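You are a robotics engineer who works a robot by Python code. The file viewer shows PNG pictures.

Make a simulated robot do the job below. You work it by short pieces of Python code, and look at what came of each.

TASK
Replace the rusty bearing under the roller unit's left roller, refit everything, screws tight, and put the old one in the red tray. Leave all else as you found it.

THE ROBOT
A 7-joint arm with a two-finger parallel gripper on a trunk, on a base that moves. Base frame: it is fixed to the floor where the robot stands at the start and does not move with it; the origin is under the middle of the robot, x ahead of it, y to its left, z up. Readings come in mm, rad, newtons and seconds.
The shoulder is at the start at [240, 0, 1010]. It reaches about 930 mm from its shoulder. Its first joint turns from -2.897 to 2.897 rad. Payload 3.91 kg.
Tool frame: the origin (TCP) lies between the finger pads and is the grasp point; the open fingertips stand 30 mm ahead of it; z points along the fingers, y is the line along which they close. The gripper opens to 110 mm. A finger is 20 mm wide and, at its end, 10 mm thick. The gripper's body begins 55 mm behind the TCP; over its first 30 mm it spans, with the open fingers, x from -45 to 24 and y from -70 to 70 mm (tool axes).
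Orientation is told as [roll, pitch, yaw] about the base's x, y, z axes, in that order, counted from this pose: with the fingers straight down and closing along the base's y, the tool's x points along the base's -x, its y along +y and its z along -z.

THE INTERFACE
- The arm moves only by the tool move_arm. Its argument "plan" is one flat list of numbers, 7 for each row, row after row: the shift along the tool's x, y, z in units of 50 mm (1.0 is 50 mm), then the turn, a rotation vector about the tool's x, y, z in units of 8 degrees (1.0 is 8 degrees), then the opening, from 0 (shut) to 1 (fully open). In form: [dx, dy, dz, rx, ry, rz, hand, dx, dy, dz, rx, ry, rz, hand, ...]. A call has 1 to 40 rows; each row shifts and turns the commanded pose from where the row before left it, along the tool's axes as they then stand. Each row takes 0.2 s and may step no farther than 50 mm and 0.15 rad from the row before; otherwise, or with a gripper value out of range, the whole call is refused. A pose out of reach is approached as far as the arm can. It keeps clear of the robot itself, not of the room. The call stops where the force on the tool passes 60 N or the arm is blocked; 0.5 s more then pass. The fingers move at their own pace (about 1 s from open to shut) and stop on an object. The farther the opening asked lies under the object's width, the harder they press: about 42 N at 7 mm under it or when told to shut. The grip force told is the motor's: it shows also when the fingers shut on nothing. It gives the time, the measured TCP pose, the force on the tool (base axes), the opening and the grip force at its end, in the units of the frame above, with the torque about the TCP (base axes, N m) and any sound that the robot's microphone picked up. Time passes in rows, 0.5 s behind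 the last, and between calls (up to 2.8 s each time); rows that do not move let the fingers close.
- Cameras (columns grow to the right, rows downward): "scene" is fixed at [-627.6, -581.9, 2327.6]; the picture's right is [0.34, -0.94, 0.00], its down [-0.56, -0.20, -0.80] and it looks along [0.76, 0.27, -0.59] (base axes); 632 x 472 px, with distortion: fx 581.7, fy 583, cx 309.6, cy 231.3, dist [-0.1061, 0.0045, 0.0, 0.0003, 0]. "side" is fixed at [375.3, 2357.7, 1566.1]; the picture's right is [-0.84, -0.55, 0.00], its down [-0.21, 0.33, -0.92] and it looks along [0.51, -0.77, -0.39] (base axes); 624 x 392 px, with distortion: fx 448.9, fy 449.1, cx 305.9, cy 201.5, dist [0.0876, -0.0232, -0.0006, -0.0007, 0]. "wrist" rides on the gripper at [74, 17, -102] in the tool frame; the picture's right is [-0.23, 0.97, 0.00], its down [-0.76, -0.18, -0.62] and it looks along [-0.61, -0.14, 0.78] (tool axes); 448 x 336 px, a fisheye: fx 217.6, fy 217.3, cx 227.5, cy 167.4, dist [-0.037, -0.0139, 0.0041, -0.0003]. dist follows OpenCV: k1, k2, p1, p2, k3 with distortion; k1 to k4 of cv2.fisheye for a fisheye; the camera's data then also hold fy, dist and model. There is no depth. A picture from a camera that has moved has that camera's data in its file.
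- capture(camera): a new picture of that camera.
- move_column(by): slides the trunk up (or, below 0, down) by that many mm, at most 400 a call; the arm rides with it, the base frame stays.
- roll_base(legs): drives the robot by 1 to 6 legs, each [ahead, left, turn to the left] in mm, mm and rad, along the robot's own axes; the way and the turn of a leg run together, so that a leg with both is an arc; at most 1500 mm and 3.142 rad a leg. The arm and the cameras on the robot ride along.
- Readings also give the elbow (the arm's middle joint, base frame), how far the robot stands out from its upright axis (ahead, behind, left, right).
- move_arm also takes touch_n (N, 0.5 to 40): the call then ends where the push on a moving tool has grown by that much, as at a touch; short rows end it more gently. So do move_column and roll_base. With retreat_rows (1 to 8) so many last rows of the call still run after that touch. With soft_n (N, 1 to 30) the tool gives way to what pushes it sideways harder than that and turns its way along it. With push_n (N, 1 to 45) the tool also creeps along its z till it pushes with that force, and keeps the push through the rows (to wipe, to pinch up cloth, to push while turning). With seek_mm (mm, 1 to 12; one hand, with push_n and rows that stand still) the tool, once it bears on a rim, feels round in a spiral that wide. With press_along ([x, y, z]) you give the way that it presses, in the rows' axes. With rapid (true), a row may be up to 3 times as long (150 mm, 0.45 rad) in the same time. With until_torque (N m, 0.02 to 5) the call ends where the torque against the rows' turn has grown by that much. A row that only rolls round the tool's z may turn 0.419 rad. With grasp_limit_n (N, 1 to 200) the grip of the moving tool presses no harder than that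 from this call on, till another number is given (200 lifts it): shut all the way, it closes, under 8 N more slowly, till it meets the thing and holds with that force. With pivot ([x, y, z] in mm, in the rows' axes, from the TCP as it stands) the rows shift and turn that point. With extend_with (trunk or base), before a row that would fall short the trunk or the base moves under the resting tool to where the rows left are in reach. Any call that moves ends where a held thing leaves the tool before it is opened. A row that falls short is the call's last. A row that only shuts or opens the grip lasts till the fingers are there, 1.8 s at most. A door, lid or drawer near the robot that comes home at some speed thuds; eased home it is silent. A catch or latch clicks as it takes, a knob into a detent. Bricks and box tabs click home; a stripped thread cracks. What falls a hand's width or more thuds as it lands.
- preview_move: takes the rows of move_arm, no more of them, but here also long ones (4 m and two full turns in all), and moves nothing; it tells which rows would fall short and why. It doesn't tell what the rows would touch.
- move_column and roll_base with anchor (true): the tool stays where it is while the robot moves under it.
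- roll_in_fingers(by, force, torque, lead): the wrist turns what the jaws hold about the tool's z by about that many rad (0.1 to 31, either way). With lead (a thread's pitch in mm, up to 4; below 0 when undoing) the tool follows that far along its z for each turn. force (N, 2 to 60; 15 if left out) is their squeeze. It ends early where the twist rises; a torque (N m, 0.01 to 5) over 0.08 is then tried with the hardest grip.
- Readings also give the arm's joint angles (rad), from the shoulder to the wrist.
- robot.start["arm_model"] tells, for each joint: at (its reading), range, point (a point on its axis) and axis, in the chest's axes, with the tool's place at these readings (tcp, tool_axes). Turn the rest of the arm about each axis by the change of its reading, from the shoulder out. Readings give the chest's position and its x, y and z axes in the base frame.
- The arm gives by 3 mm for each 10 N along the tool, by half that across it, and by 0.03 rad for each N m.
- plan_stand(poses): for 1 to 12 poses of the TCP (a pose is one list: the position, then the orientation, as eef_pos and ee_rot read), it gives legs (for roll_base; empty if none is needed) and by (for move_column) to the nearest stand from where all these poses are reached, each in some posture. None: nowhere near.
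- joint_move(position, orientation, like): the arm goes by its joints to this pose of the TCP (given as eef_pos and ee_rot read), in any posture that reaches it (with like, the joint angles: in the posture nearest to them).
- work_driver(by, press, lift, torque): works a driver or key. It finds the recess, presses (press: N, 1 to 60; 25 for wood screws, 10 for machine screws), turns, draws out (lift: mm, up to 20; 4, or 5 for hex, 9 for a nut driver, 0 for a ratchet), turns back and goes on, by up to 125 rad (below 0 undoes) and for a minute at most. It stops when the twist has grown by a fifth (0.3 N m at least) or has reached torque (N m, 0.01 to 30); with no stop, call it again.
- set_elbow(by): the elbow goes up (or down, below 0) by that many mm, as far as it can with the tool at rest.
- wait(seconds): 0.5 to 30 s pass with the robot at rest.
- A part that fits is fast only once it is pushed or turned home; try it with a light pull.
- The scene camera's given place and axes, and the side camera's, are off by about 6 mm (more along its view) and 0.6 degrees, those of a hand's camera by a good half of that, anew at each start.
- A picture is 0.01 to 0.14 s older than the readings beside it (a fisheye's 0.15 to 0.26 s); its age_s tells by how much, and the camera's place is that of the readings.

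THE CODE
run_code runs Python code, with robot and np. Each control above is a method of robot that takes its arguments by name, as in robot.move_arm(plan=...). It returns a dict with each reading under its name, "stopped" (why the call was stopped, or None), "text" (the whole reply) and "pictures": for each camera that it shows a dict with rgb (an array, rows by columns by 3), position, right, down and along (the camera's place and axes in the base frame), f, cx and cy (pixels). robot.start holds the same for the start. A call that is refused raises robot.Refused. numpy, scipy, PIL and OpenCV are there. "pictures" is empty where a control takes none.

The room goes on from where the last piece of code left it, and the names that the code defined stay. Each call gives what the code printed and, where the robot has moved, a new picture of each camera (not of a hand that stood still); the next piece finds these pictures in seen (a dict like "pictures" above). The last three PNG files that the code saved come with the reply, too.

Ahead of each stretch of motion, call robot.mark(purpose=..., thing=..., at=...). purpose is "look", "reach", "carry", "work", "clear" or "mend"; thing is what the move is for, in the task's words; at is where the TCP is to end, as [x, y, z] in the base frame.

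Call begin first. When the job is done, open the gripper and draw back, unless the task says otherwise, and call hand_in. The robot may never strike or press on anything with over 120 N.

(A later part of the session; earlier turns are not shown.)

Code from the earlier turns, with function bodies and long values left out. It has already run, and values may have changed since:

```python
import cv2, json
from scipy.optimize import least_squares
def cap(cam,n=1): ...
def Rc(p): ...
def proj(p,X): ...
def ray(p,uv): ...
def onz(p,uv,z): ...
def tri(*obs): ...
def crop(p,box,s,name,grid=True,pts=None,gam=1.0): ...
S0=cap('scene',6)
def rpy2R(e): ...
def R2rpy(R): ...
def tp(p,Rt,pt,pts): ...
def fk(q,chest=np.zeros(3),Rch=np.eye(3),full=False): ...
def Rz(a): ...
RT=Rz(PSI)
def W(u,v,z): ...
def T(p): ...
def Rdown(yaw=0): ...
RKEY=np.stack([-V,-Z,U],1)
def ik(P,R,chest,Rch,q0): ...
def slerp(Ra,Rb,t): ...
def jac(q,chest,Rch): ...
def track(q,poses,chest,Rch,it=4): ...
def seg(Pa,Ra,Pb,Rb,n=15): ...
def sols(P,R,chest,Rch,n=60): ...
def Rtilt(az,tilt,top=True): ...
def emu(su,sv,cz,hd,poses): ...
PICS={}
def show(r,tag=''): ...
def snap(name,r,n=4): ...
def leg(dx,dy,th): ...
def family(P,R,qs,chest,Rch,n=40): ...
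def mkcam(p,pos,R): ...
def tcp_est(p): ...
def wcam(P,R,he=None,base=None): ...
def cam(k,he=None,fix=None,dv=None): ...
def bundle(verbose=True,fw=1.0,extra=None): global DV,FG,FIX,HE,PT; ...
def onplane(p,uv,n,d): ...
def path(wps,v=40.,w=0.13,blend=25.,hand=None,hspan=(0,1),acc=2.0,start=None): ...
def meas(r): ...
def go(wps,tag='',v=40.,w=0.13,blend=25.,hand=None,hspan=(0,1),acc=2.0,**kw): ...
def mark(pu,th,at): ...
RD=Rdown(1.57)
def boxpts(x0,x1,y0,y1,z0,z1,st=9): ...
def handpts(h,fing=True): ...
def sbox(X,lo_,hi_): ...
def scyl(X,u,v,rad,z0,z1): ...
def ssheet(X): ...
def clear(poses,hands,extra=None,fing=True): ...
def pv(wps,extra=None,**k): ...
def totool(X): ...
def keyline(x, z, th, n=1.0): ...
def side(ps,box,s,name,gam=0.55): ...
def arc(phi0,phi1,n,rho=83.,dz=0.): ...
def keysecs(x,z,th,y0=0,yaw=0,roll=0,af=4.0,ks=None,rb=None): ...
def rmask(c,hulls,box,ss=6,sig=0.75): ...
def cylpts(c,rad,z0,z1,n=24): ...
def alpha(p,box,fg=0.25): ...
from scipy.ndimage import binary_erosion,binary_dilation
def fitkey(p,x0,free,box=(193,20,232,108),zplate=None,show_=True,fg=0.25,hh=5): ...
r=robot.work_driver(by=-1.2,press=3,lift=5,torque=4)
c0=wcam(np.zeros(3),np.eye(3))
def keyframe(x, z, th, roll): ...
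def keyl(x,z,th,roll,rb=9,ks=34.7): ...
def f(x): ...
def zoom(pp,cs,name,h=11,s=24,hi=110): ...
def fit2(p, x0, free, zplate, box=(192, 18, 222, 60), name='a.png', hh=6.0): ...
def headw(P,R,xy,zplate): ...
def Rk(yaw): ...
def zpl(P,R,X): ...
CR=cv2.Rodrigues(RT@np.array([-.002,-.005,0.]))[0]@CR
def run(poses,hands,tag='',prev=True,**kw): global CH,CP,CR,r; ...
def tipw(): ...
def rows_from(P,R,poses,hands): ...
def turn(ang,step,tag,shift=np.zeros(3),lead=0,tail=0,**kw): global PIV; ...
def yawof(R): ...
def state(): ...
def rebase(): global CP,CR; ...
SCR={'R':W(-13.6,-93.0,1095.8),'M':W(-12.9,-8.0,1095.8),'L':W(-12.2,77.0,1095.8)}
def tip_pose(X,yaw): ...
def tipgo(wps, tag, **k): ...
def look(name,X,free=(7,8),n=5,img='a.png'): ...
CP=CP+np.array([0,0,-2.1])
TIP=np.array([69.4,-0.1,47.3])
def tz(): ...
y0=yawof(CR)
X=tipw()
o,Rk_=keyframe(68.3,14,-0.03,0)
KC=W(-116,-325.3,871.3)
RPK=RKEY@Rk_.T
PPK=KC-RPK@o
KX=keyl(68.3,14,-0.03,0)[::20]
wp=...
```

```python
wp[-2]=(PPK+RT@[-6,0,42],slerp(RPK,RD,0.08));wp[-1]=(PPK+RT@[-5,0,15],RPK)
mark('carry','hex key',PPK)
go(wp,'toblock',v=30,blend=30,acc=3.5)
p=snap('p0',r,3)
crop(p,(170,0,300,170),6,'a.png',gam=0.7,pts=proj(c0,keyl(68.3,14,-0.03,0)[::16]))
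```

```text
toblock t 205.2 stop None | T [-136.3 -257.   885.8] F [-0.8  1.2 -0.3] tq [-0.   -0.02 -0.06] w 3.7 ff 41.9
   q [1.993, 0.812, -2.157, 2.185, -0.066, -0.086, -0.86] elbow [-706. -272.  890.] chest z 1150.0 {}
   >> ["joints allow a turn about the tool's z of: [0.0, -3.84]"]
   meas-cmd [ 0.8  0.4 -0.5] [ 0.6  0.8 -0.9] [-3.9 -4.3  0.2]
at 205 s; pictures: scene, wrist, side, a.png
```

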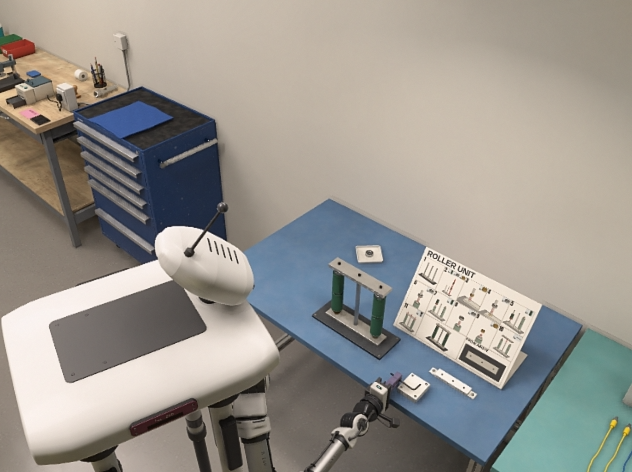

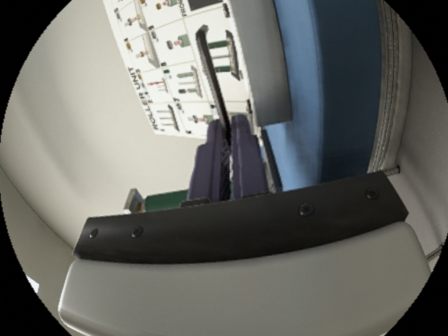

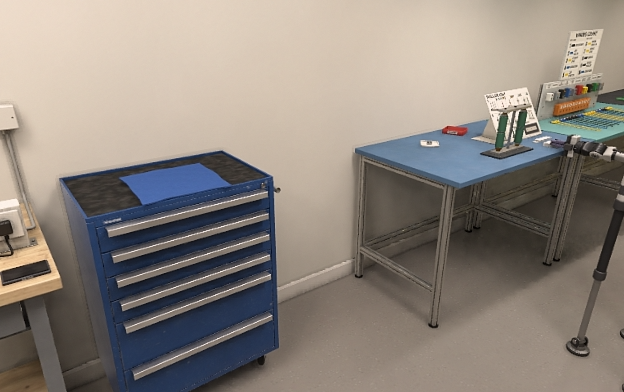

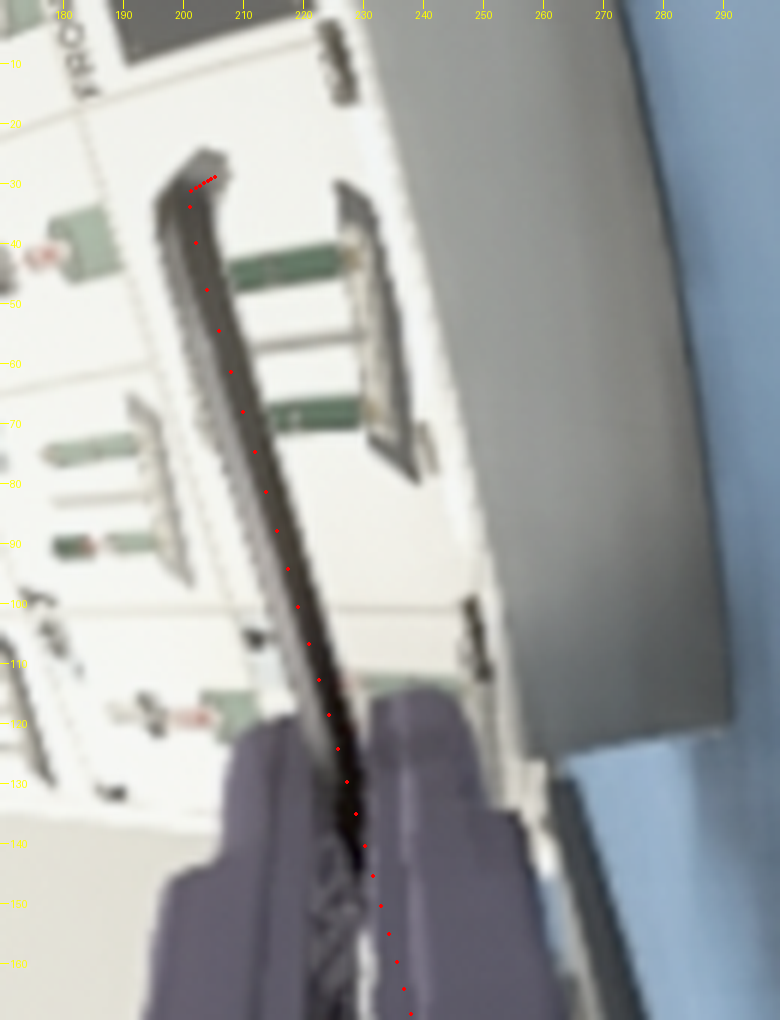

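```python
go([(PPK+RT@[-2,0,4],RPK)],'low',v=6)
go([(PPK+RT@[-2,0,-1.5],RPK)],'set',v=1.2,acc=1,touch_n=2)
KEYSET=(CP.copy(),CR.copy());print(T(CP))
mark('clear','hex key',CP+RT@[-30,0,2])
run([(CP+[0,0,0.3],CR),(CP+[0,0,0.9],CR),(CP+[0,0,1.2],CR),(CP+[0,0,1.2],CR)],[10.5]*4,'open')
p=snap('p1',r,3)
go([(CP+RT@[-28,0,0.5],CR)],'back',v=8)
p=snap('p2',r,3)
side([PICS['p1'],p],(185,10,275,180),6,'a.png',gam=0.7)
S3=cap('scene',4);side([S0,S3],(380,360,440,410),10,'b.png',gam=1)
```

```text
low t 206.3 stop None | T [-135.6 -257.7  875.9] F [-0.2  0.5 -0.1] tq [-0.01 -0.02  0.01] w 3.7 ff 41.8
   q [2.0, 0.796, -2.169, 2.161, -0.077, -0.068, -0.867] elbow [-703. -269.  885.] chest z 1150.0 {}
   >> ["joints allow a turn about the tool's z of: [0.0, -3.84]"]
   meas-cmd [-1.5 -0.2  0.6] [-1.   0.2  0.6] [-5.9 -3.4 -2.8]
set t 208.1 stop stopped in row 5: the force on the tool changed by as much as was asked; the commanded pose now lies on the row's line, as far along as the tool got | T [-135.3 -258.3  871.5] F [-0.3 -0.4  1.3] tq [-0.03  0.01  0.  ] w 3.7 ff 41.4
   q [1.991, 0.806, -2.175, 2.152, -0.332, -0.063, -0.609] elbow [-701. -273.  885.] chest z 1150.3 {}
   >> ["joints allow a turn about the tool's z of: [0.0, -3.84]", "stopped in row 5: the force on the tool changed by as much as was asked; the commanded pose now lies on the row's line, as far along as the tool got"]
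   meas-cmd [-1.3 -0.8 -0.2] [-1.3  0.   0.3] [-5.9 -3.4 -2.8]
[-134.04 -257.45  871.72]
open t 209.4 stop None | T [-135.3 -257.   873.5] F [-0.3 -0.2 -0.1] tq [ 0.    0.02 -0.01] w 10.9 ff 0.1
   q [1.988, 0.808, -2.171, 2.154, -0.33, -0.065, -0.609] elbow [-702. -274.  886.] chest z 1150.3 {}
   >> ["joints allow a turn about the tool's z of: [0.0, -3.84]"]
   meas-cmd [-1.3  0.5  0.6] [-1.  -0.5  0.8] [-5.9 -3.4 -2.8]
back t 212.3 stop None | T [-163.  -257.7  874.7] F [ 0.   0.  -0.6] tq [ 0.   -0.01 -0.01] w 10.9 ff 0.0
   q [2.009, 0.925, -2.236, 2.201, -1.304, -0.112, 0.412] elbow [-723. -290.  920.] chest z 1150.5 {}
   >> ["joints allow a turn about the tool's z of: [0.0, -3.84]"]
   meas-cmd [-0.9 -0.2  1.3] [-0.3 -0.1  0.2] [-5.9 -3.4 -2.8]
at 212 s; pictures: scene, wrist, side, a.png, b.png
```

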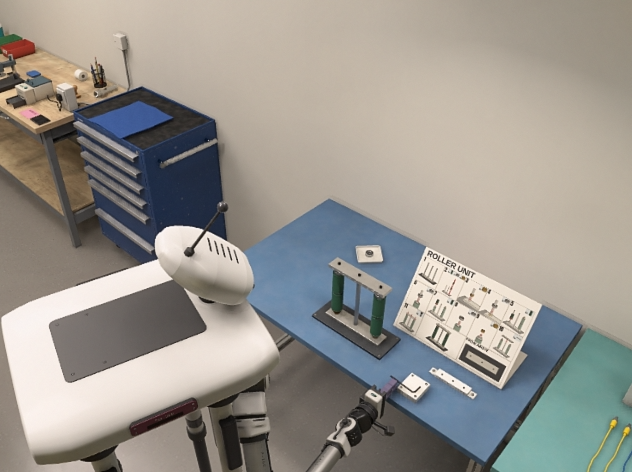

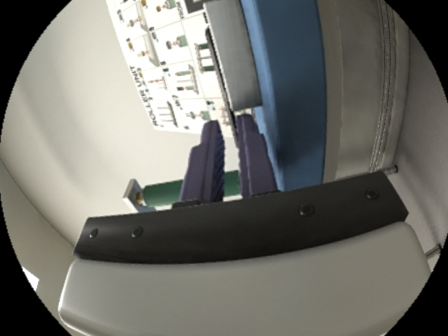

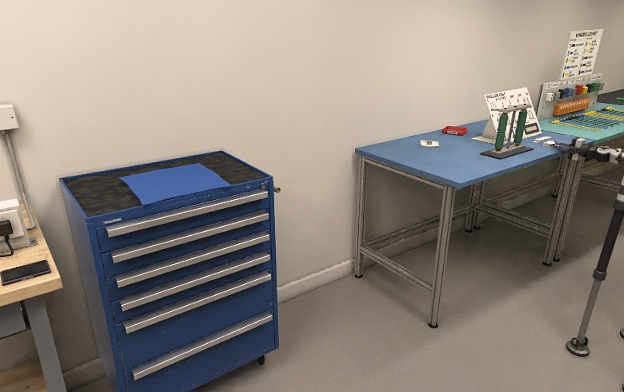

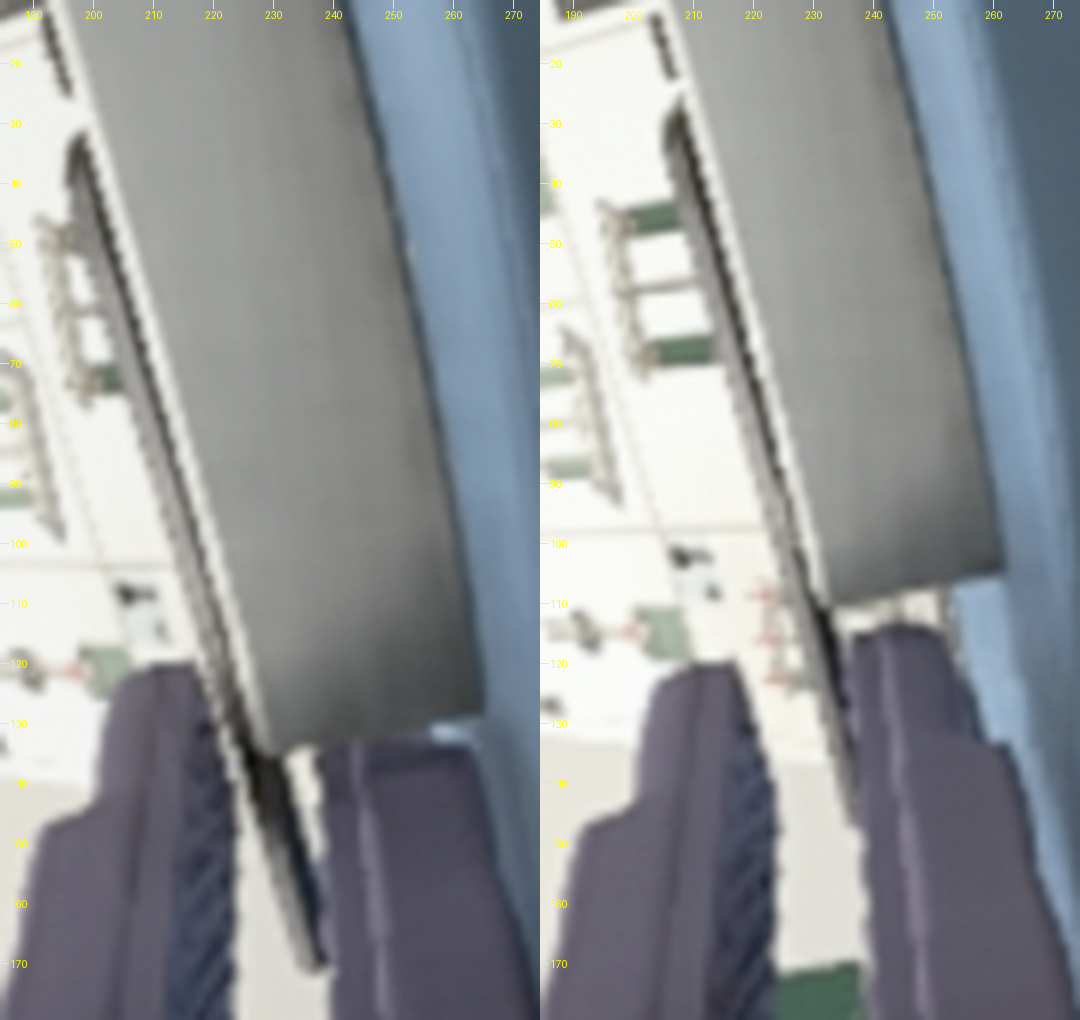

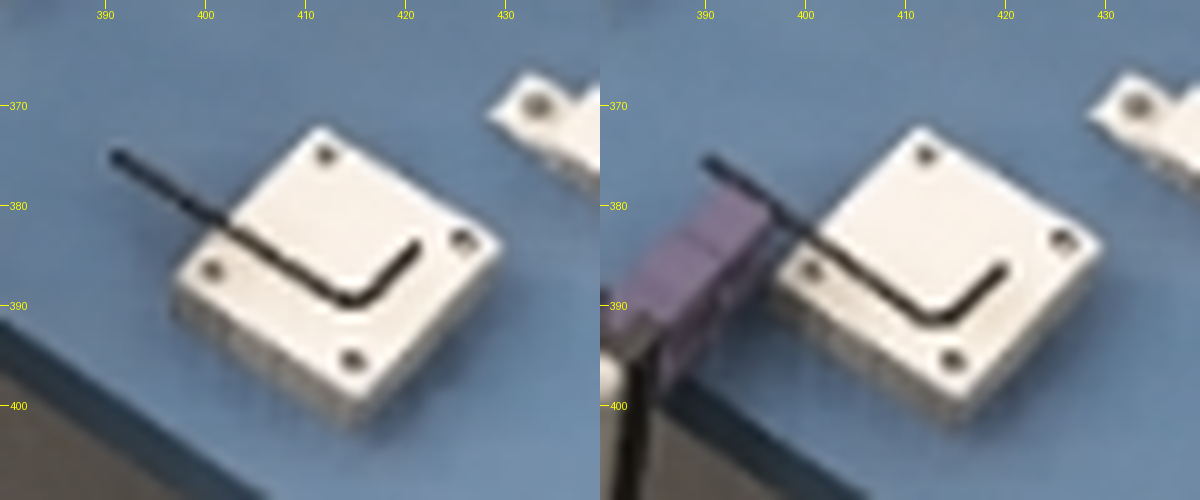

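```python
RD=Rdown(np.pi/2)
tg=W(-13.6,-93,1137)
cands={'a':[(W(-165,-258,925),slerp(RKEY,RD,0.06)),(W(-50,-255,970),slerp(RKEY,RD,0.35)),(W(-15,-225,1160),slerp(RKEY,RD,0.92)),(W(-13.6,-100,1175),RD),(tg,RD)],
'b':[(W(-165,-258,905),slerp(RKEY,RD,0.15)),(W(-120,-255,955),slerp(RKEY,RD,0.55)),(W(-40,-225,1160),slerp(RKEY,RD,0.95)),(W(-13.6,-100,1175),RD),(tg,RD)]}
for k,wp in cands.items(): print(k,pv(wp,v=32,blend=35,acc=3,hand=24,hspan=(0.3,0.6)))
```

```text
a ('every row is in reach', 20, {'table': (8.4, 0), 'block': (6.1, 0), 'unit': (16.0, 19)})
b ('every row is in reach', 22, {'table': (5.9, 0), 'block': (5.8, 1), 'unit': (16.0, 21)})
at 212 s; pictures: scene, wrist, side
```

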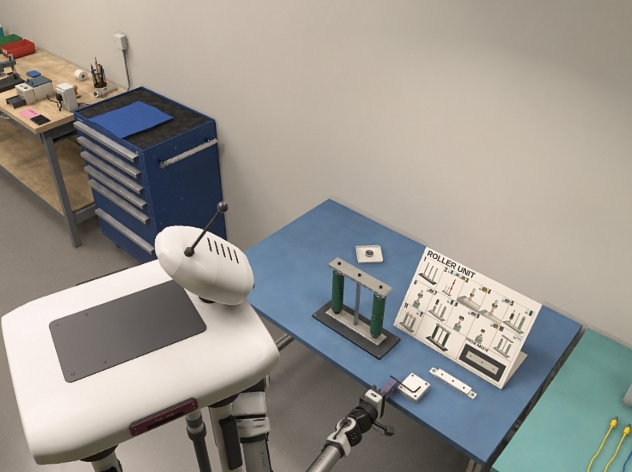

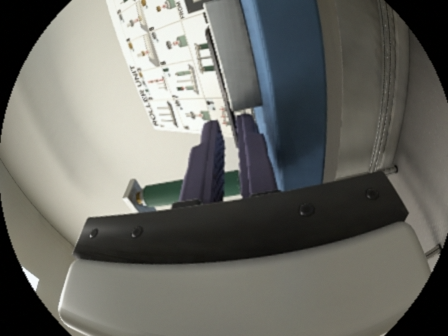

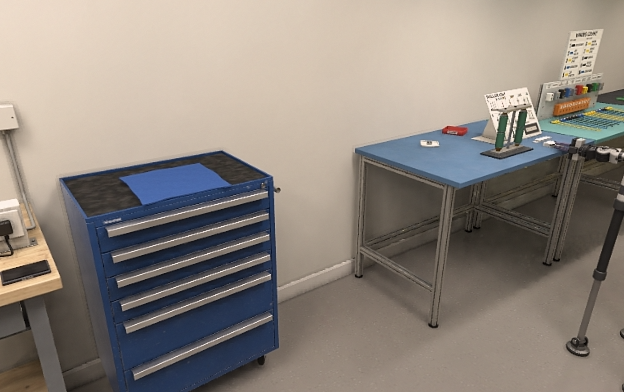

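```python
CR=cv2.Rodrigues(RT@np.array([-.004,-.003,-.002]))[0]@CR
mark('reach','right screw',W(-13.6,-93,1122))
go(cands['a'],'toR',v=30,w=0.11,blend=35,acc=3.5,hand=22,hspan=(0.3,0.6))
p=snap('f0',r,5)
def cylw(X,rad,z0,z1): return cylpts(X[:2],rad,z0,z1)
cw=wcam(tcp_est(p),p['Rt'])
crop(p,(190,80,270,160),10,'a.png',gam=0.7,pts=proj(cw,cylw(SCR['R'],5,1090.7,1096.7)[::2]))
```

```text
toR t 217.4 stop None | T [ -12.9  -94.6 1136.8] F [0.1 0.2 0.9] tq [-0.01 -0.    0.  ] w 22.3 ff 0.0
   q [0.527, 1.944, -1.471, 1.478, 1.937, -1.698, -0.892] elbow [-307. -294. 1287.] chest z 1149.8 {}
   >> ["joints allow a turn about the tool's z of: [4.014, -2.094]"]
   meas-cmd [ 0.7 -1.6 -0.2] [ 0.4 -3.   0.2] [2.  1.  3.2]
at 217 s; pictures: scene, wrist, side, a.png
```

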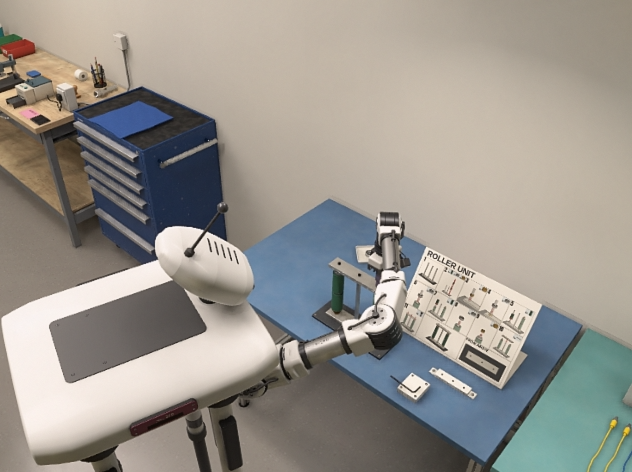

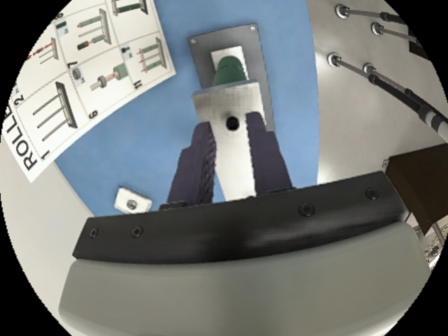

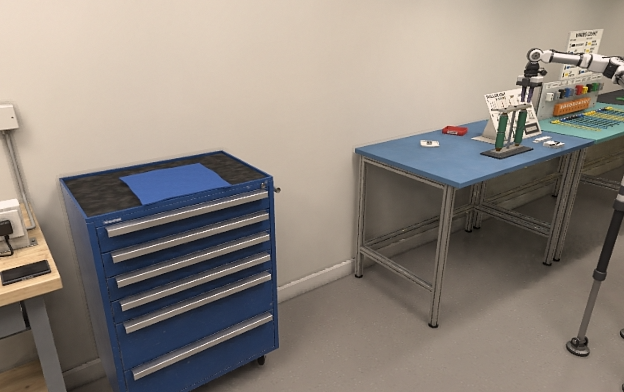

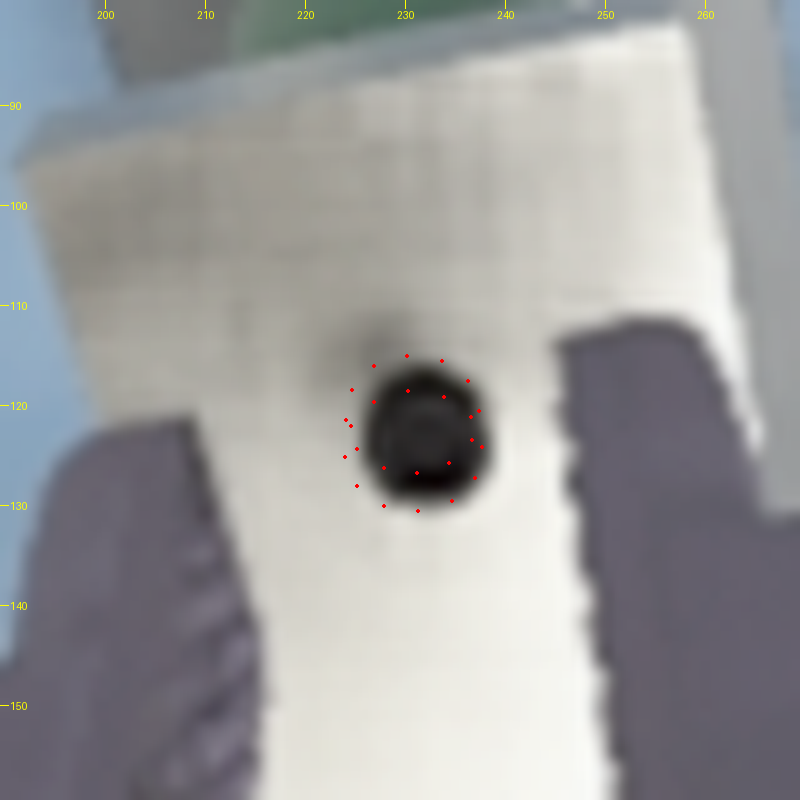

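```python
def fitblob(p,P,R,X,rad,z0,z1,half=11,freer=True,name=None):
    # dark upright cylinder near world point X, seen from tool pose P,R; returns its world xy in that pose
    c=wcam(P,R);uv=proj(c,[X[0],X[1],(z0+z1)/2])[0];box=(int(uv[0])-half,int(uv[1])-half,int(uv[0])+half+1,int(uv[1])+half+1)
    g=p['rgb'].astype(float).mean(2)[box[1]:box[3],box[0]:box[2]];H_,W_=g.shape;yy,xx=np.mgrid[:H_,:W_];xx=xx/W_-.5;yy=yy/H_-.5
    def mk(y):
        m=rmask(c,[cylpts(X[:2]+y[:2]*0.3,rad+(y[2]*0.1 if freer else 0),z0,z1)],box,sig=0.55)
        wt=binary_dilation(m>0.3,iterations=3).ravel()
        B=np.array([m,1-m,(1-m)*xx,(1-m)*yy]).reshape(4,-1).T;co=np.linalg.lstsq(B[wt],g.ravel()[wt],rcond=None)[0]
        return (B@co).reshape(g.shape),wt
    best=None
    for dx in np.arange(-9,10,3):
        for dy in np.arange(-9,10,3):
            m=rmask(c,[cylpts(X[:2]+np.array([dx,dy])*0.3,rad,z0,z1)],box,ss=2);ring=binary_dilation(m>0.3,iterations=2)&(m<0.3)
            sc=(g*m).sum()/m.sum()-g[ring].mean()
            if best is None or sc<best[0]: best=(sc,np.array([dx,dy,0.]))
    y=best[1]
    for it in range(2):
        wt=mk(y)[1]
        y=least_squares(lambda y:((mk(y-20)[0]-g).ravel()*wt),y+20,diff_step=0.03,loss='soft_l1',f_scale=12).x-20
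    if name: crop(p,(box[0]-15,box[1]-15,box[2]+15,box[3]+15),12,name,gam=0.7,pts=proj(c,cylpts(X[:2]+y[:2]*0.3,rad+y[2]*0.1,z0,z1)))
    return np.r_[X[:2]+y[:2]*0.3,X[2]],rad+y[2]*0.1
def aim(name,X,z0=1090.7,z1=1096.7,rad=4.8,img='a.png',pt=np.array([0,0,28.])):
    p=snap(name,r,4);Pm=(2*tcp_est(p)+meas(r)[2])/3;P=np.r_[CP[:2],(CP[2]+Pm[2])/2]
    Y,rr=fitblob(p,P,CR,X,rad,z0,z1,name=img);e=Y-(P+CR@pt);e[2]=0
    print(name,'offset (table)',(e@RT)[:2].round(2),'r',round(rr,2),'seen at',T(Y+np.r_[(Pm-P)[:2],0])[:2].round(1))
    return e
e=aim('f0',SCR['R'],img=None)
go([(W(-13.8,-93,1122.3),RD)],'down',v=5,hand=19)
e=aim('f1',SCR['R'])
```

```text
f0 offset (table) [-1.09  2.66] r 4.57 seen at [-14.3 -92.8]
down t 218.8 stop None | T [ -12.9  -92.7 1123.6] F [ 0.4 -1.   0.7] tq [ 0.03 -0.01 -0.01] w 19.5 ff 0.0
   q [0.529, 1.923, -1.48, 1.501, 1.92, -1.681, -0.88] elbow [-308. -298. 1280.] chest z 1149.8 {}
   >> ["joints allow a turn about the tool's z of: [3.84, -2.094]"]
   meas-cmd [0.9 0.3 1.3] [ 0.  -0.8  0.7] [2.  1.  3.2]
f1 offset (table) [0.1 1.4] r 4.68 seen at [-13.7 -91.8]
at 219 s; pictures: scene, wrist, side, a.png
```

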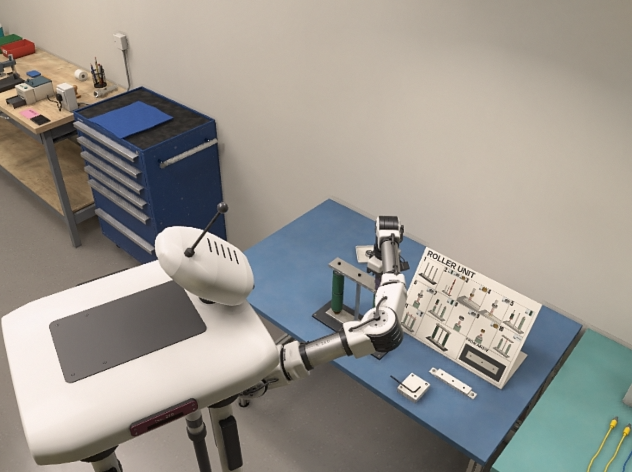

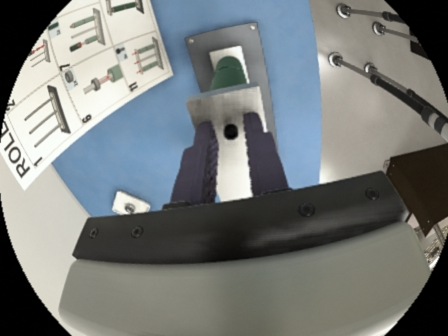

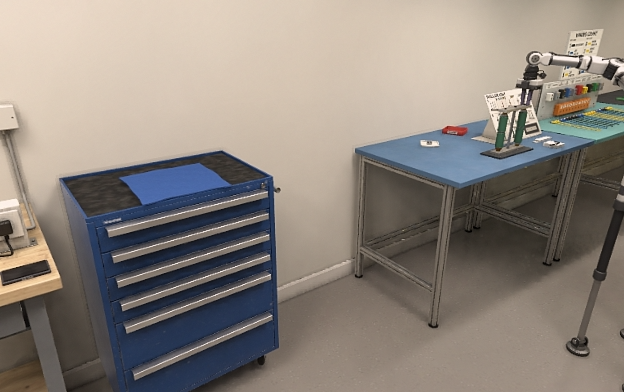

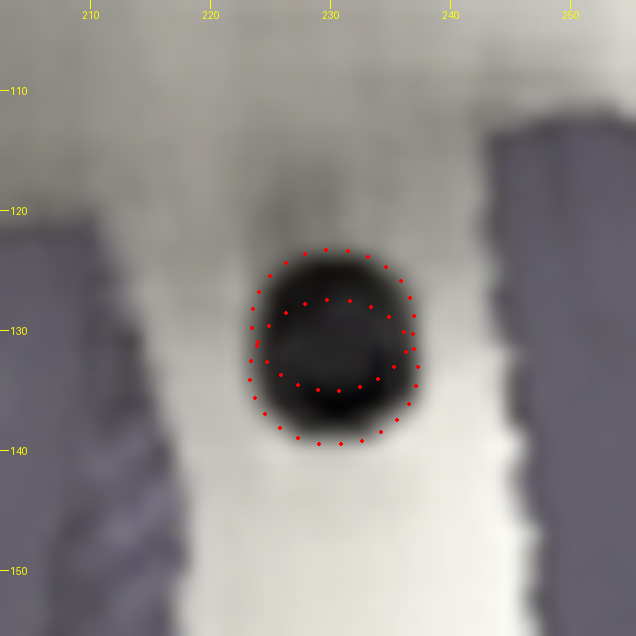

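```python
go([(CP+0.7*e+[0,0,-0.6],CR),(CP+0.7*e+[0,0,-5],CR)],'feel',v=0.9,acc=1,blend=0.3,touch_n=2.5)
e=aim('f2',SCR['R']);print(T(CP))
```

```text
feel t 220.1 stop stopped in row 4: the force on the tool changed by as much as was asked; the commanded pose now lies on the row's line, as far along as the tool got | T [ -12.7  -92.3 1123.4] F [-0.4  0.2  0.4] tq [-0.02  0.05 -0.04] w 19.5 ff 0.0
   q [0.529, 1.922, -1.478, 1.499, 1.918, -1.682, -0.878] elbow [-306. -296. 1274.] chest z 1149.8 {}
   >> ["joints allow a turn about the tool's z of: [3.84, -2.094]", "stopped in row 4: the force on the tool changed by as much as was asked; the commanded pose now lies on the row's line, as far along as the tool got"]
   meas-cmd [1.1 0.7 1.1] [ 0.5 -1.2  1.3] [2.  1.  3.2]
f2 offset (table) [-0.4   1.53] r 4.62 seen at [-13.9 -91.5]
[ -13.8  -93.  1122.3]
at 220 s; pictures: scene, wrist, side, a.png
```

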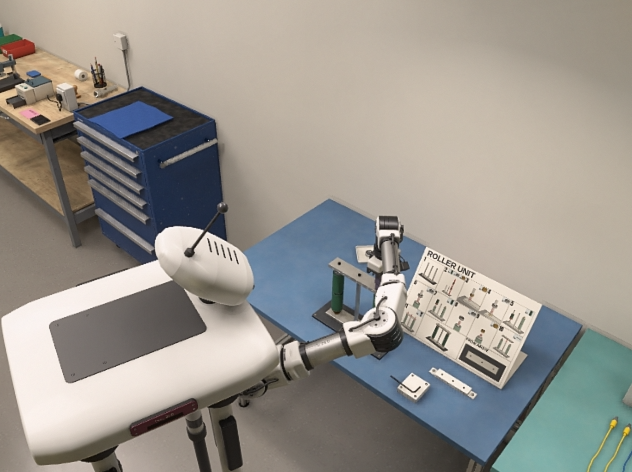

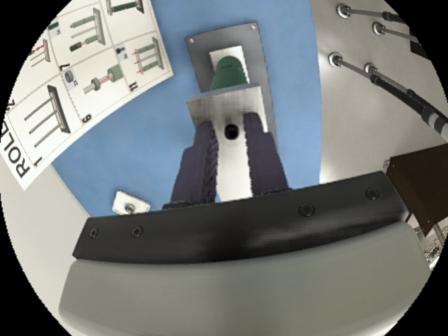

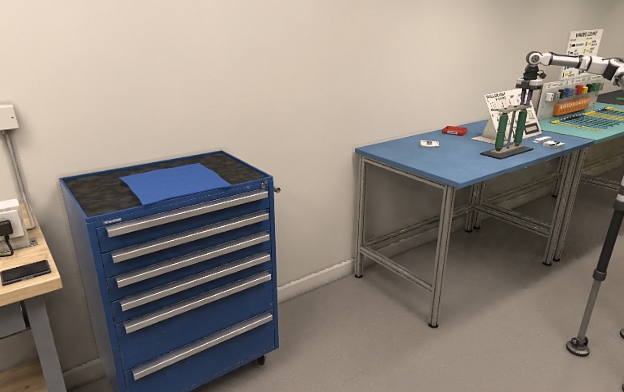

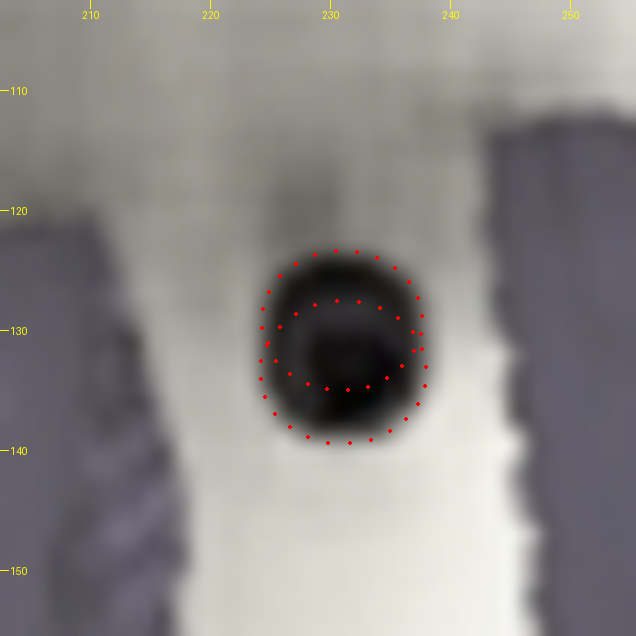

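```python
ZPL=1091.8
CP=CP+RT@[0.7,0,1.1]
go([(CP+RT@[-0.3,0.8,0.9],CR)],'centre',v=1.5)
e=aim('f3',SCR['R'],z0=ZPL,z1=ZPL+6,img=None)
mark('work','right screw',CP+[0,0,5])
r=robot.roll_in_fingers(by=-19,force=15,lead=-1.0);show(r,'roll');print(r['text'].split('chest axes')[1][60:])
p=snap('f4',r,4);crop(p,(190,80,270,160),10,'a.png',gam=0.7)
```

```text
centre t 220.7 stop None | T [ -13.1  -93.5 1123.9] F [-0.5 -0.2 -0.7] tq [ 0.01 -0.01 -0.01] w 19.5 ff 0.1
   q [0.529, 1.923, -1.477, 1.501, 1.918, -1.684, -0.876] elbow [-306. -298. 1275.] chest z 1149.8 {}
   >> ["joints allow a turn about the tool's z of: [3.84, -2.094]"]
   meas-cmd [ 0.3 -1.3 -0.4] [-0.6 -1.6 -0.1] [2.  1.  3.2]
f3 offset (table) [-0.04  0.87] r 4.72 seen at [-13.8 -92.5]
roll t 287.8 stop None | T [ -13.9  -93.4 1128.8] F [-0.6 -0.  -0.6] tq [-0.03  0.03  0.02] w 16.1 ff 0.1
   q [0.442, 1.616, -1.141, 1.501, 1.581, -2.007, -2.562] elbow [-276. -294. 1184.] chest z 1151.6 {}
.0]]
fingers rolled: -17.453
strokes: 7
at 288 s; pictures: scene, wrist, side, a.png
```

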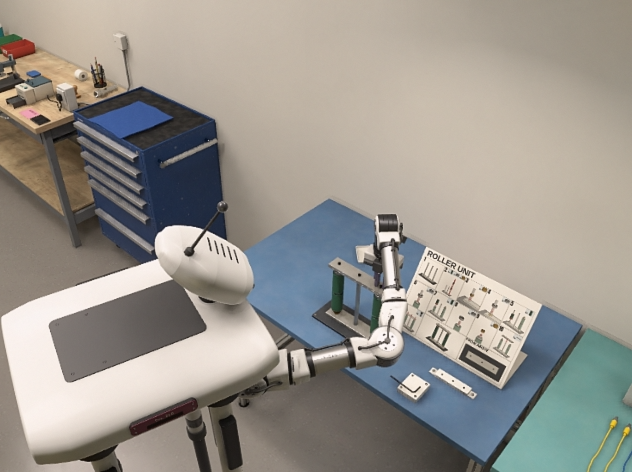

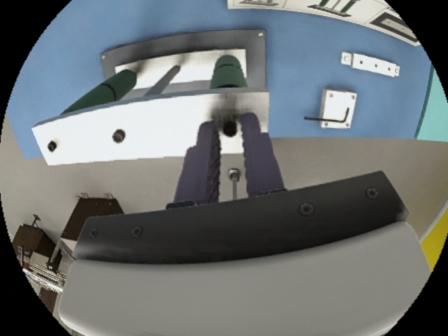

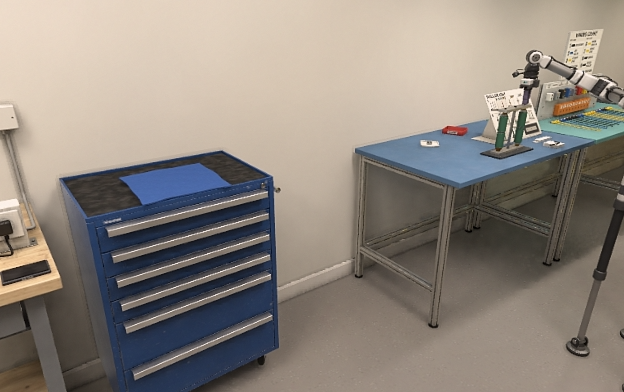

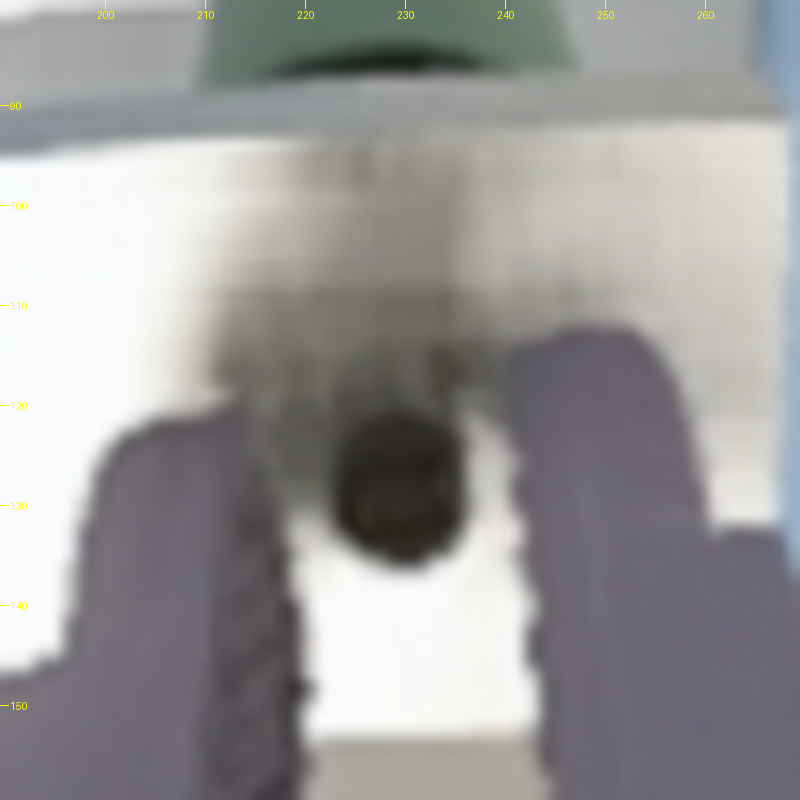

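```python
def tilt(R): return (R[:,2]@RT)[:2].round(4)
rebase();print(yawof(CR),tilt(CR))
def headz(name,X,z0s,rad=4.7):
    p=PICS[name];P=(2*tcp_est(p)+fk(p['q'],p['chest'],p['cax'].T)[0])/3;R=p['Rt'];out=[]
    for z0 in z0s:
        Y,rr=fitblob(p,P,R,X,rad,z0,z0+6,freer=False);out.append(T(Y)[:2])
    return np.array(out)
print(headz('f4',SCR['R'],[ZPL,ZPL+2.8,ZPL+5]))
print(headz('f4',SCR['M'],[ZPL-1,ZPL,ZPL+1]));print(headz('f4',SCR['L'],[ZPL-1,ZPL,ZPL+1]))
```

```text
-2.9651853071795866 [ 0.   -0.01]
[[-15.27 -93.66]
 [-13.66 -93.45]
 [-12.37 -93.48]]
[[-13.87  -7.12]
 [-13.34  -7.77]
 [-12.83  -8.42]]
[[-13.28  78.62]
 [-12.78  77.32]
 [-12.26  76.01]]
at 288 s; pictures: none, as the robot has not moved
```

```python
CH=16.1
RV=Rdown(yawof(CR))
go([(W(-13.7,-93.0,1127.0),RV)],'reset',v=1.5)
r=robot.roll_in_fingers(by=-31,force=15,lead=-1.0);show(r,'roll');print(r['text'].split('chest axes')[1][60:])
rebase();print(yawof(CR),tilt(CR))
p=snap('f5',r,4);crop(p,(190,80,270,160),10,'a.png',gam=0.7)
```

```text
reset t 289.1 stop None | T [ -15.5  -93.7 1126.3] F [ 0.5  0.1 -0.8] tq [ 0.02 -0.01  0.02] w 16.1 ff 0.0
   q [0.482, 1.691, -1.239, 1.51, 1.681, -1.904, -2.566] elbow [-289. -297. 1210.] chest z 1153.6 {}
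   >> ["joints allow a turn about the tool's z of: [5.585, -0.349]"]
   meas-cmd [-1.8 -0.7 -0.7] [-1.   0.  -1.4] [3.9 0.7 4. ]
roll t 328.5 stop it has come off its thread and is still held | T [ -13.1  -92.9 1130.5] F [-0.3  0.5  0.8] tq [ 0.04 -0.    0.02] w 8.5 ff 22.4
   q [0.466, 1.684, -1.215, 1.494, 1.658, -1.941, -2.569] elbow [-283. -297. 1205.] chest z 1154.1 {}
.0]]
fingers rolled: -9.425
strokes: 4
stopped: it has come off its thread and is still held
-2.9601853071795863 [-0.   -0.01]
at 328 s; pictures: scene, wrist, side, a.png
```

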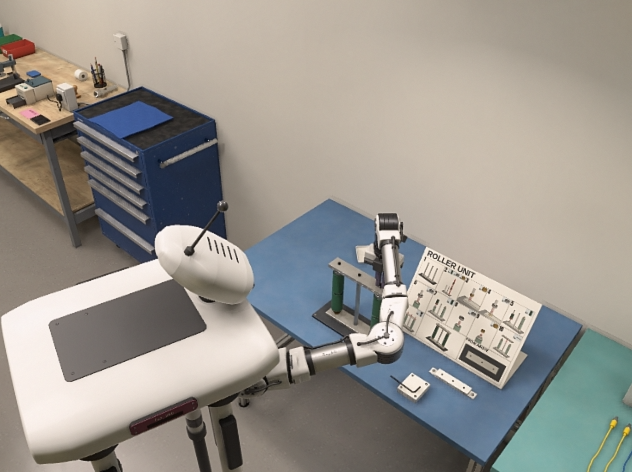

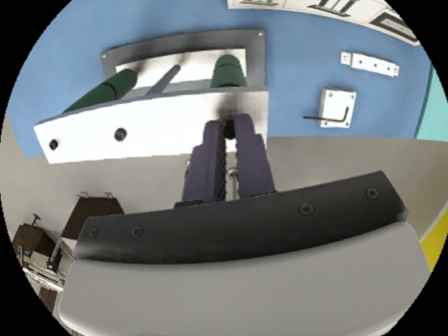

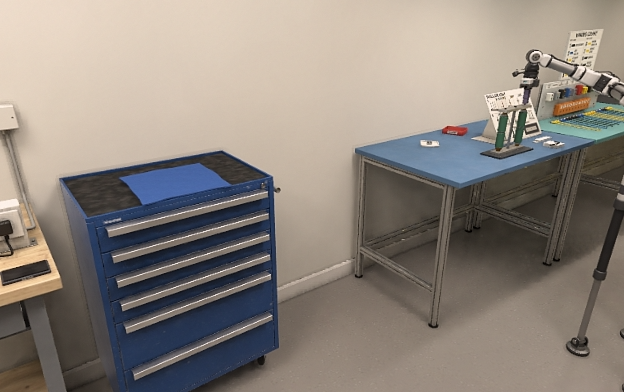

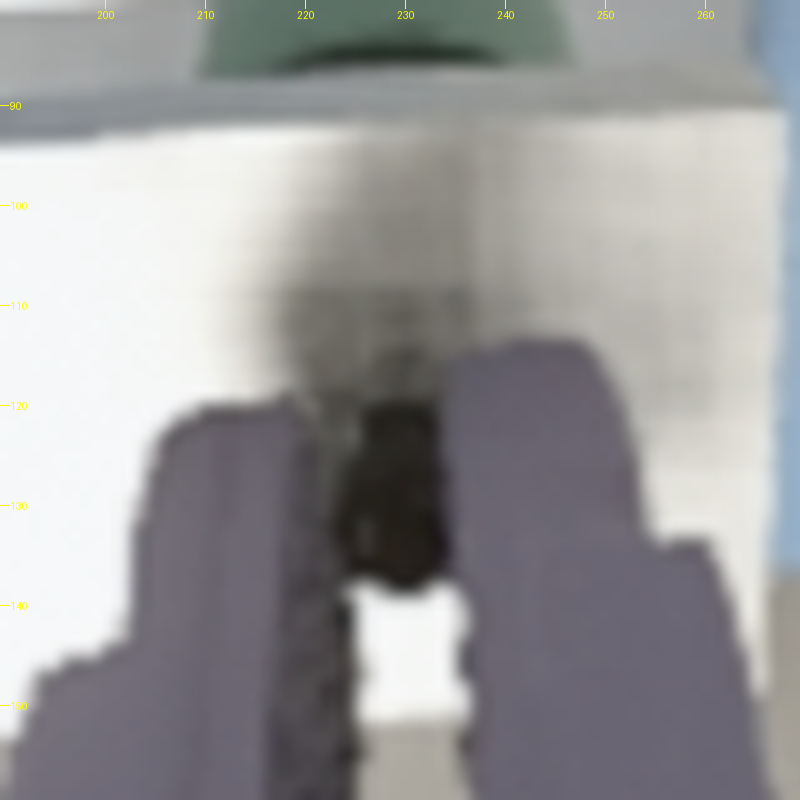

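```python
CH=0
HOLE={1:W(5.6,-349.1,861.7),2:W(5.9,-389.1,861.7),3:W(6.2,-429.1,861.7)}
mark('carry','right screw',HOLE[1]+[0,0,34])
go([(CP+[0,0,20],CR)],'lift',v=5,acc=2)
p=snap('f6',r,4);crop(p,(205,95,255,150),14,'a.png',gam=0.7)
RH=Rdown(1.9)
wp=[(CP+RT@[0,-40,22],Rdown(3.1)),(W(0,-260,1140),Rdown(2.5)),(HOLE[1]+[0,0,110],RH),(HOLE[1]+[0,0,66],RH)]
print(pv(wp,np.array([[0,0,48.]]),v=35,blend=50,acc=3.5))
```

```text
lift t 329.9 stop None | T [ -12.7  -93.  1150.9] F [ 0.7 -0.5  0.7] tq [-0.01 -0.01  0.03] w 8.5 ff 22.5
   q [0.497, 1.854, -1.347, 1.463, 1.831, -1.824, -2.604] elbow [-296. -293. 1259.] chest z 1152.1 {}
   >> ["joints allow a turn about the tool's z of: [5.585, -0.349]"]
   meas-cmd [ 0.3  0.5 -0.5] [ 0.4  1.4 -0.1] [-1.6 -2.3  0. ]
('every row is in reach', 17, {'table': (29.7, 16), 'block': (60.7, 16), 'holder': (17.7, 16), 'unit': (14.1, 0)})
at 330 s; pictures: scene, wrist, side, a.png
```

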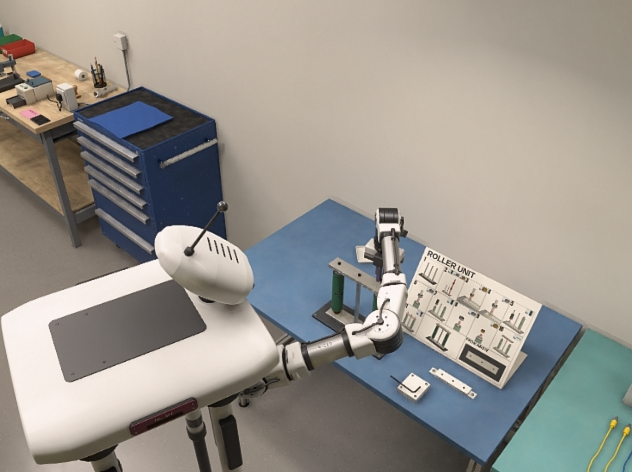

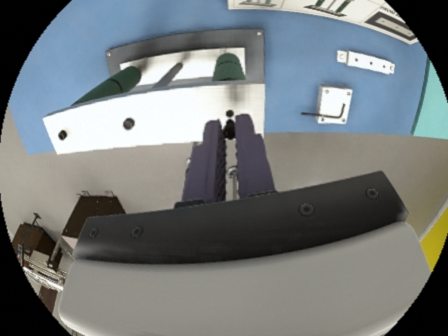

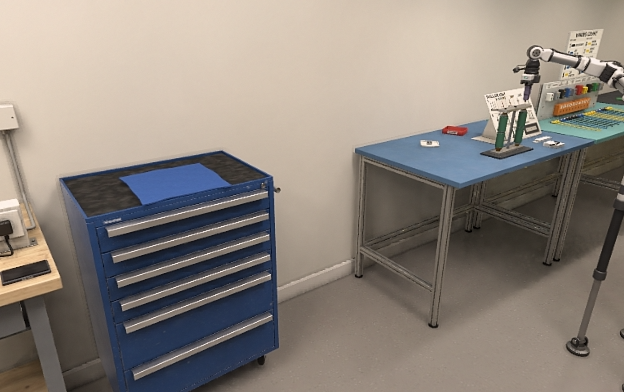

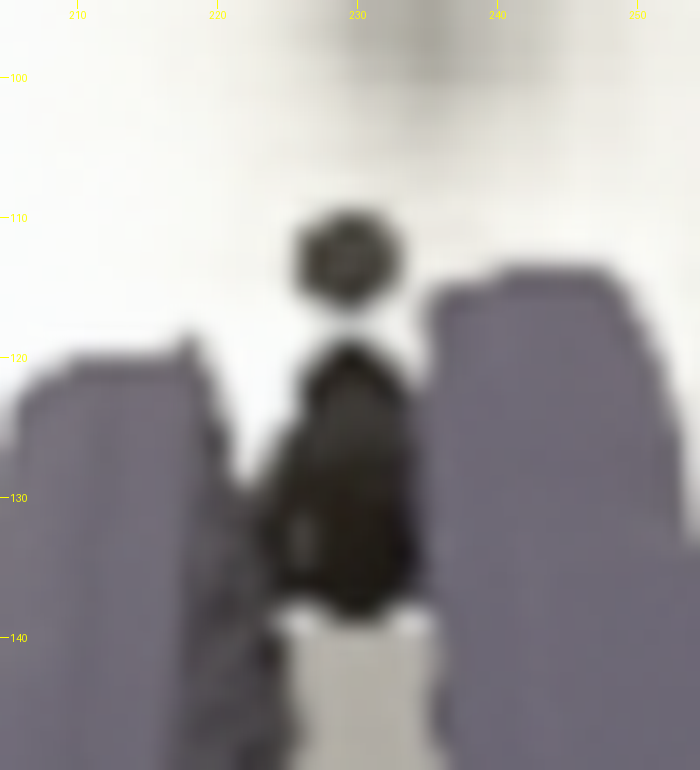

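```python
c0=wcam(np.zeros(3),np.eye(3))
print(onplane(c0,(229.5,118.5),[1,0,0],2.5),onplane(c0,(229.8,139),[1,0,0],-4.6))
wp[-1]=(HOLE[1]+[0,0,58],RH)
go(wp,'toH1',v=35,blend=50,acc=3.5)
def aimhole(name,X,rad=3.2,img='a.png',pt=np.array([0,0,43.]),half=8):
    p=snap(name,r,4);Pm=(2*tcp_est(p)+meas(r)[2])/3;P=np.r_[CP[:2],Pm[2]]
    Y,rr=fitblob(p,P,CR,X,rad,X[2]-0.01,X[2],name=img,half=half);e=Y-(P+CR@pt);e[2]=0
    print(name,'offset (table)',(e@RT)[:2].round(2),'r',round(rr,2),'seen at',T(Y+np.r_[(Pm-P)[:2],0])[:2].round(1),'track',((Pm-CP)@RT).round(1))
    return e
p=snap('h0',r,4);crop(p,(190,60,270,150),10,'a.png',gam=0.8,pts=proj(wcam(tcp_est(p),p['Rt']),list(HOLE.values())))
```

```text
[ 2.5   0.34 41.35] [-4.6  -1.22 24.69]
toH1 t 333.8 stop None | T [   3.7 -349.8  921.5] F [ 0.3 -0.2 -0.2] tq [-0.   -0.04 -0.03] w 7.8 ff 19.8
   q [0.764, 1.56, -1.642, 1.234, 1.578, -1.497, -1.74] elbow [-356. -370. 1153.] chest z 1156.7 {}
   >> ["joints allow a turn about the tool's z of: [4.712, -1.222]"]
   meas-cmd [-1.9 -0.7  1.8] [-1.1  0.5  0.6] [-6.6 -2.3 -3. ]
at 334 s; pictures: scene, wrist, side, a.png
```

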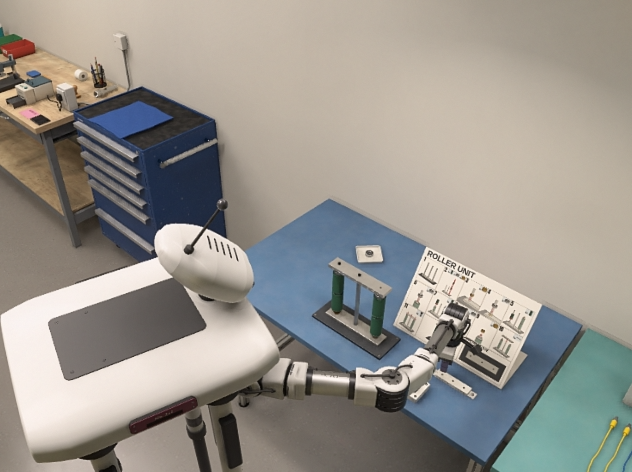

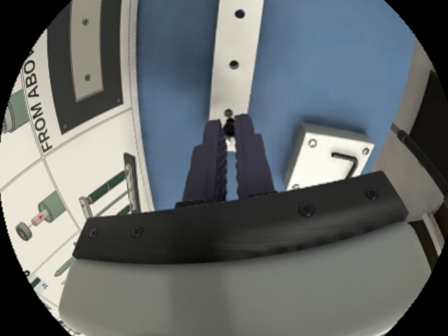

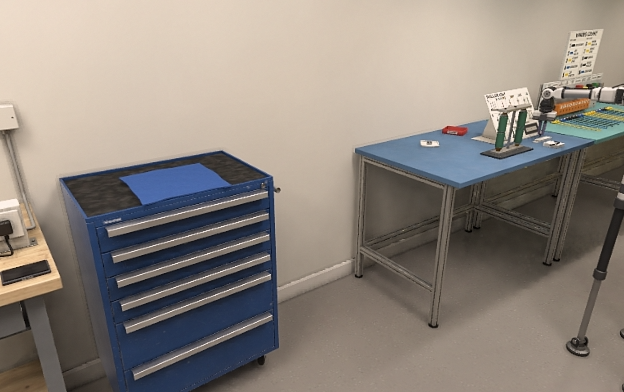

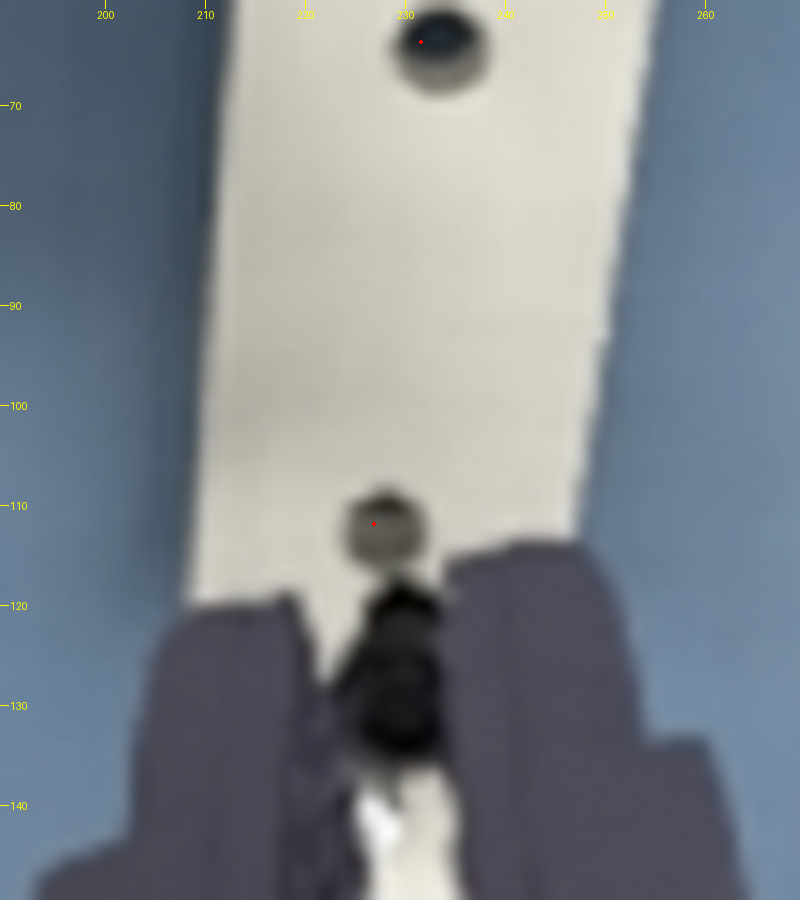

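```python
crop(p,(215,0,265,130),9,'a.png',gam=0.8)
Pm=(2*tcp_est(p)+meas(r)[2])/3;cw=wcam(Pm,p['Rt'])
for z in(860,862,864,866):
    print(z,[T(onz(cw,uv,z))[:2].round(1) for uv in((228,112.5),(233.6,64.7),(239.7,13.7))])
print(T(Pm),onplane(c0,(229.7,116.8),[1,0,0],2.5),onplane(c0,(229.8,136.3),[1,0,0],-4.6))
```

```text
860 [array([   5. , -347.8]), array([   4.7, -388. ]), array([   4.4, -428.6])]
862 [array([   5.1, -348.7]), array([   4.7, -388.4]), array([   4.5, -428.4])]
864 [array([   5.1, -349.5]), array([   4.8, -388.7]), array([   4.6, -428.3])]
866 [array([   5.2, -350.4]), array([   4.9, -389.1]), array([   4.7, -428.2])]
[   3.7  -349.05  920.99] [ 2.5   0.52 44.15] [-4.6  -1.19 28.26]
at 334 s; pictures: a.png
```

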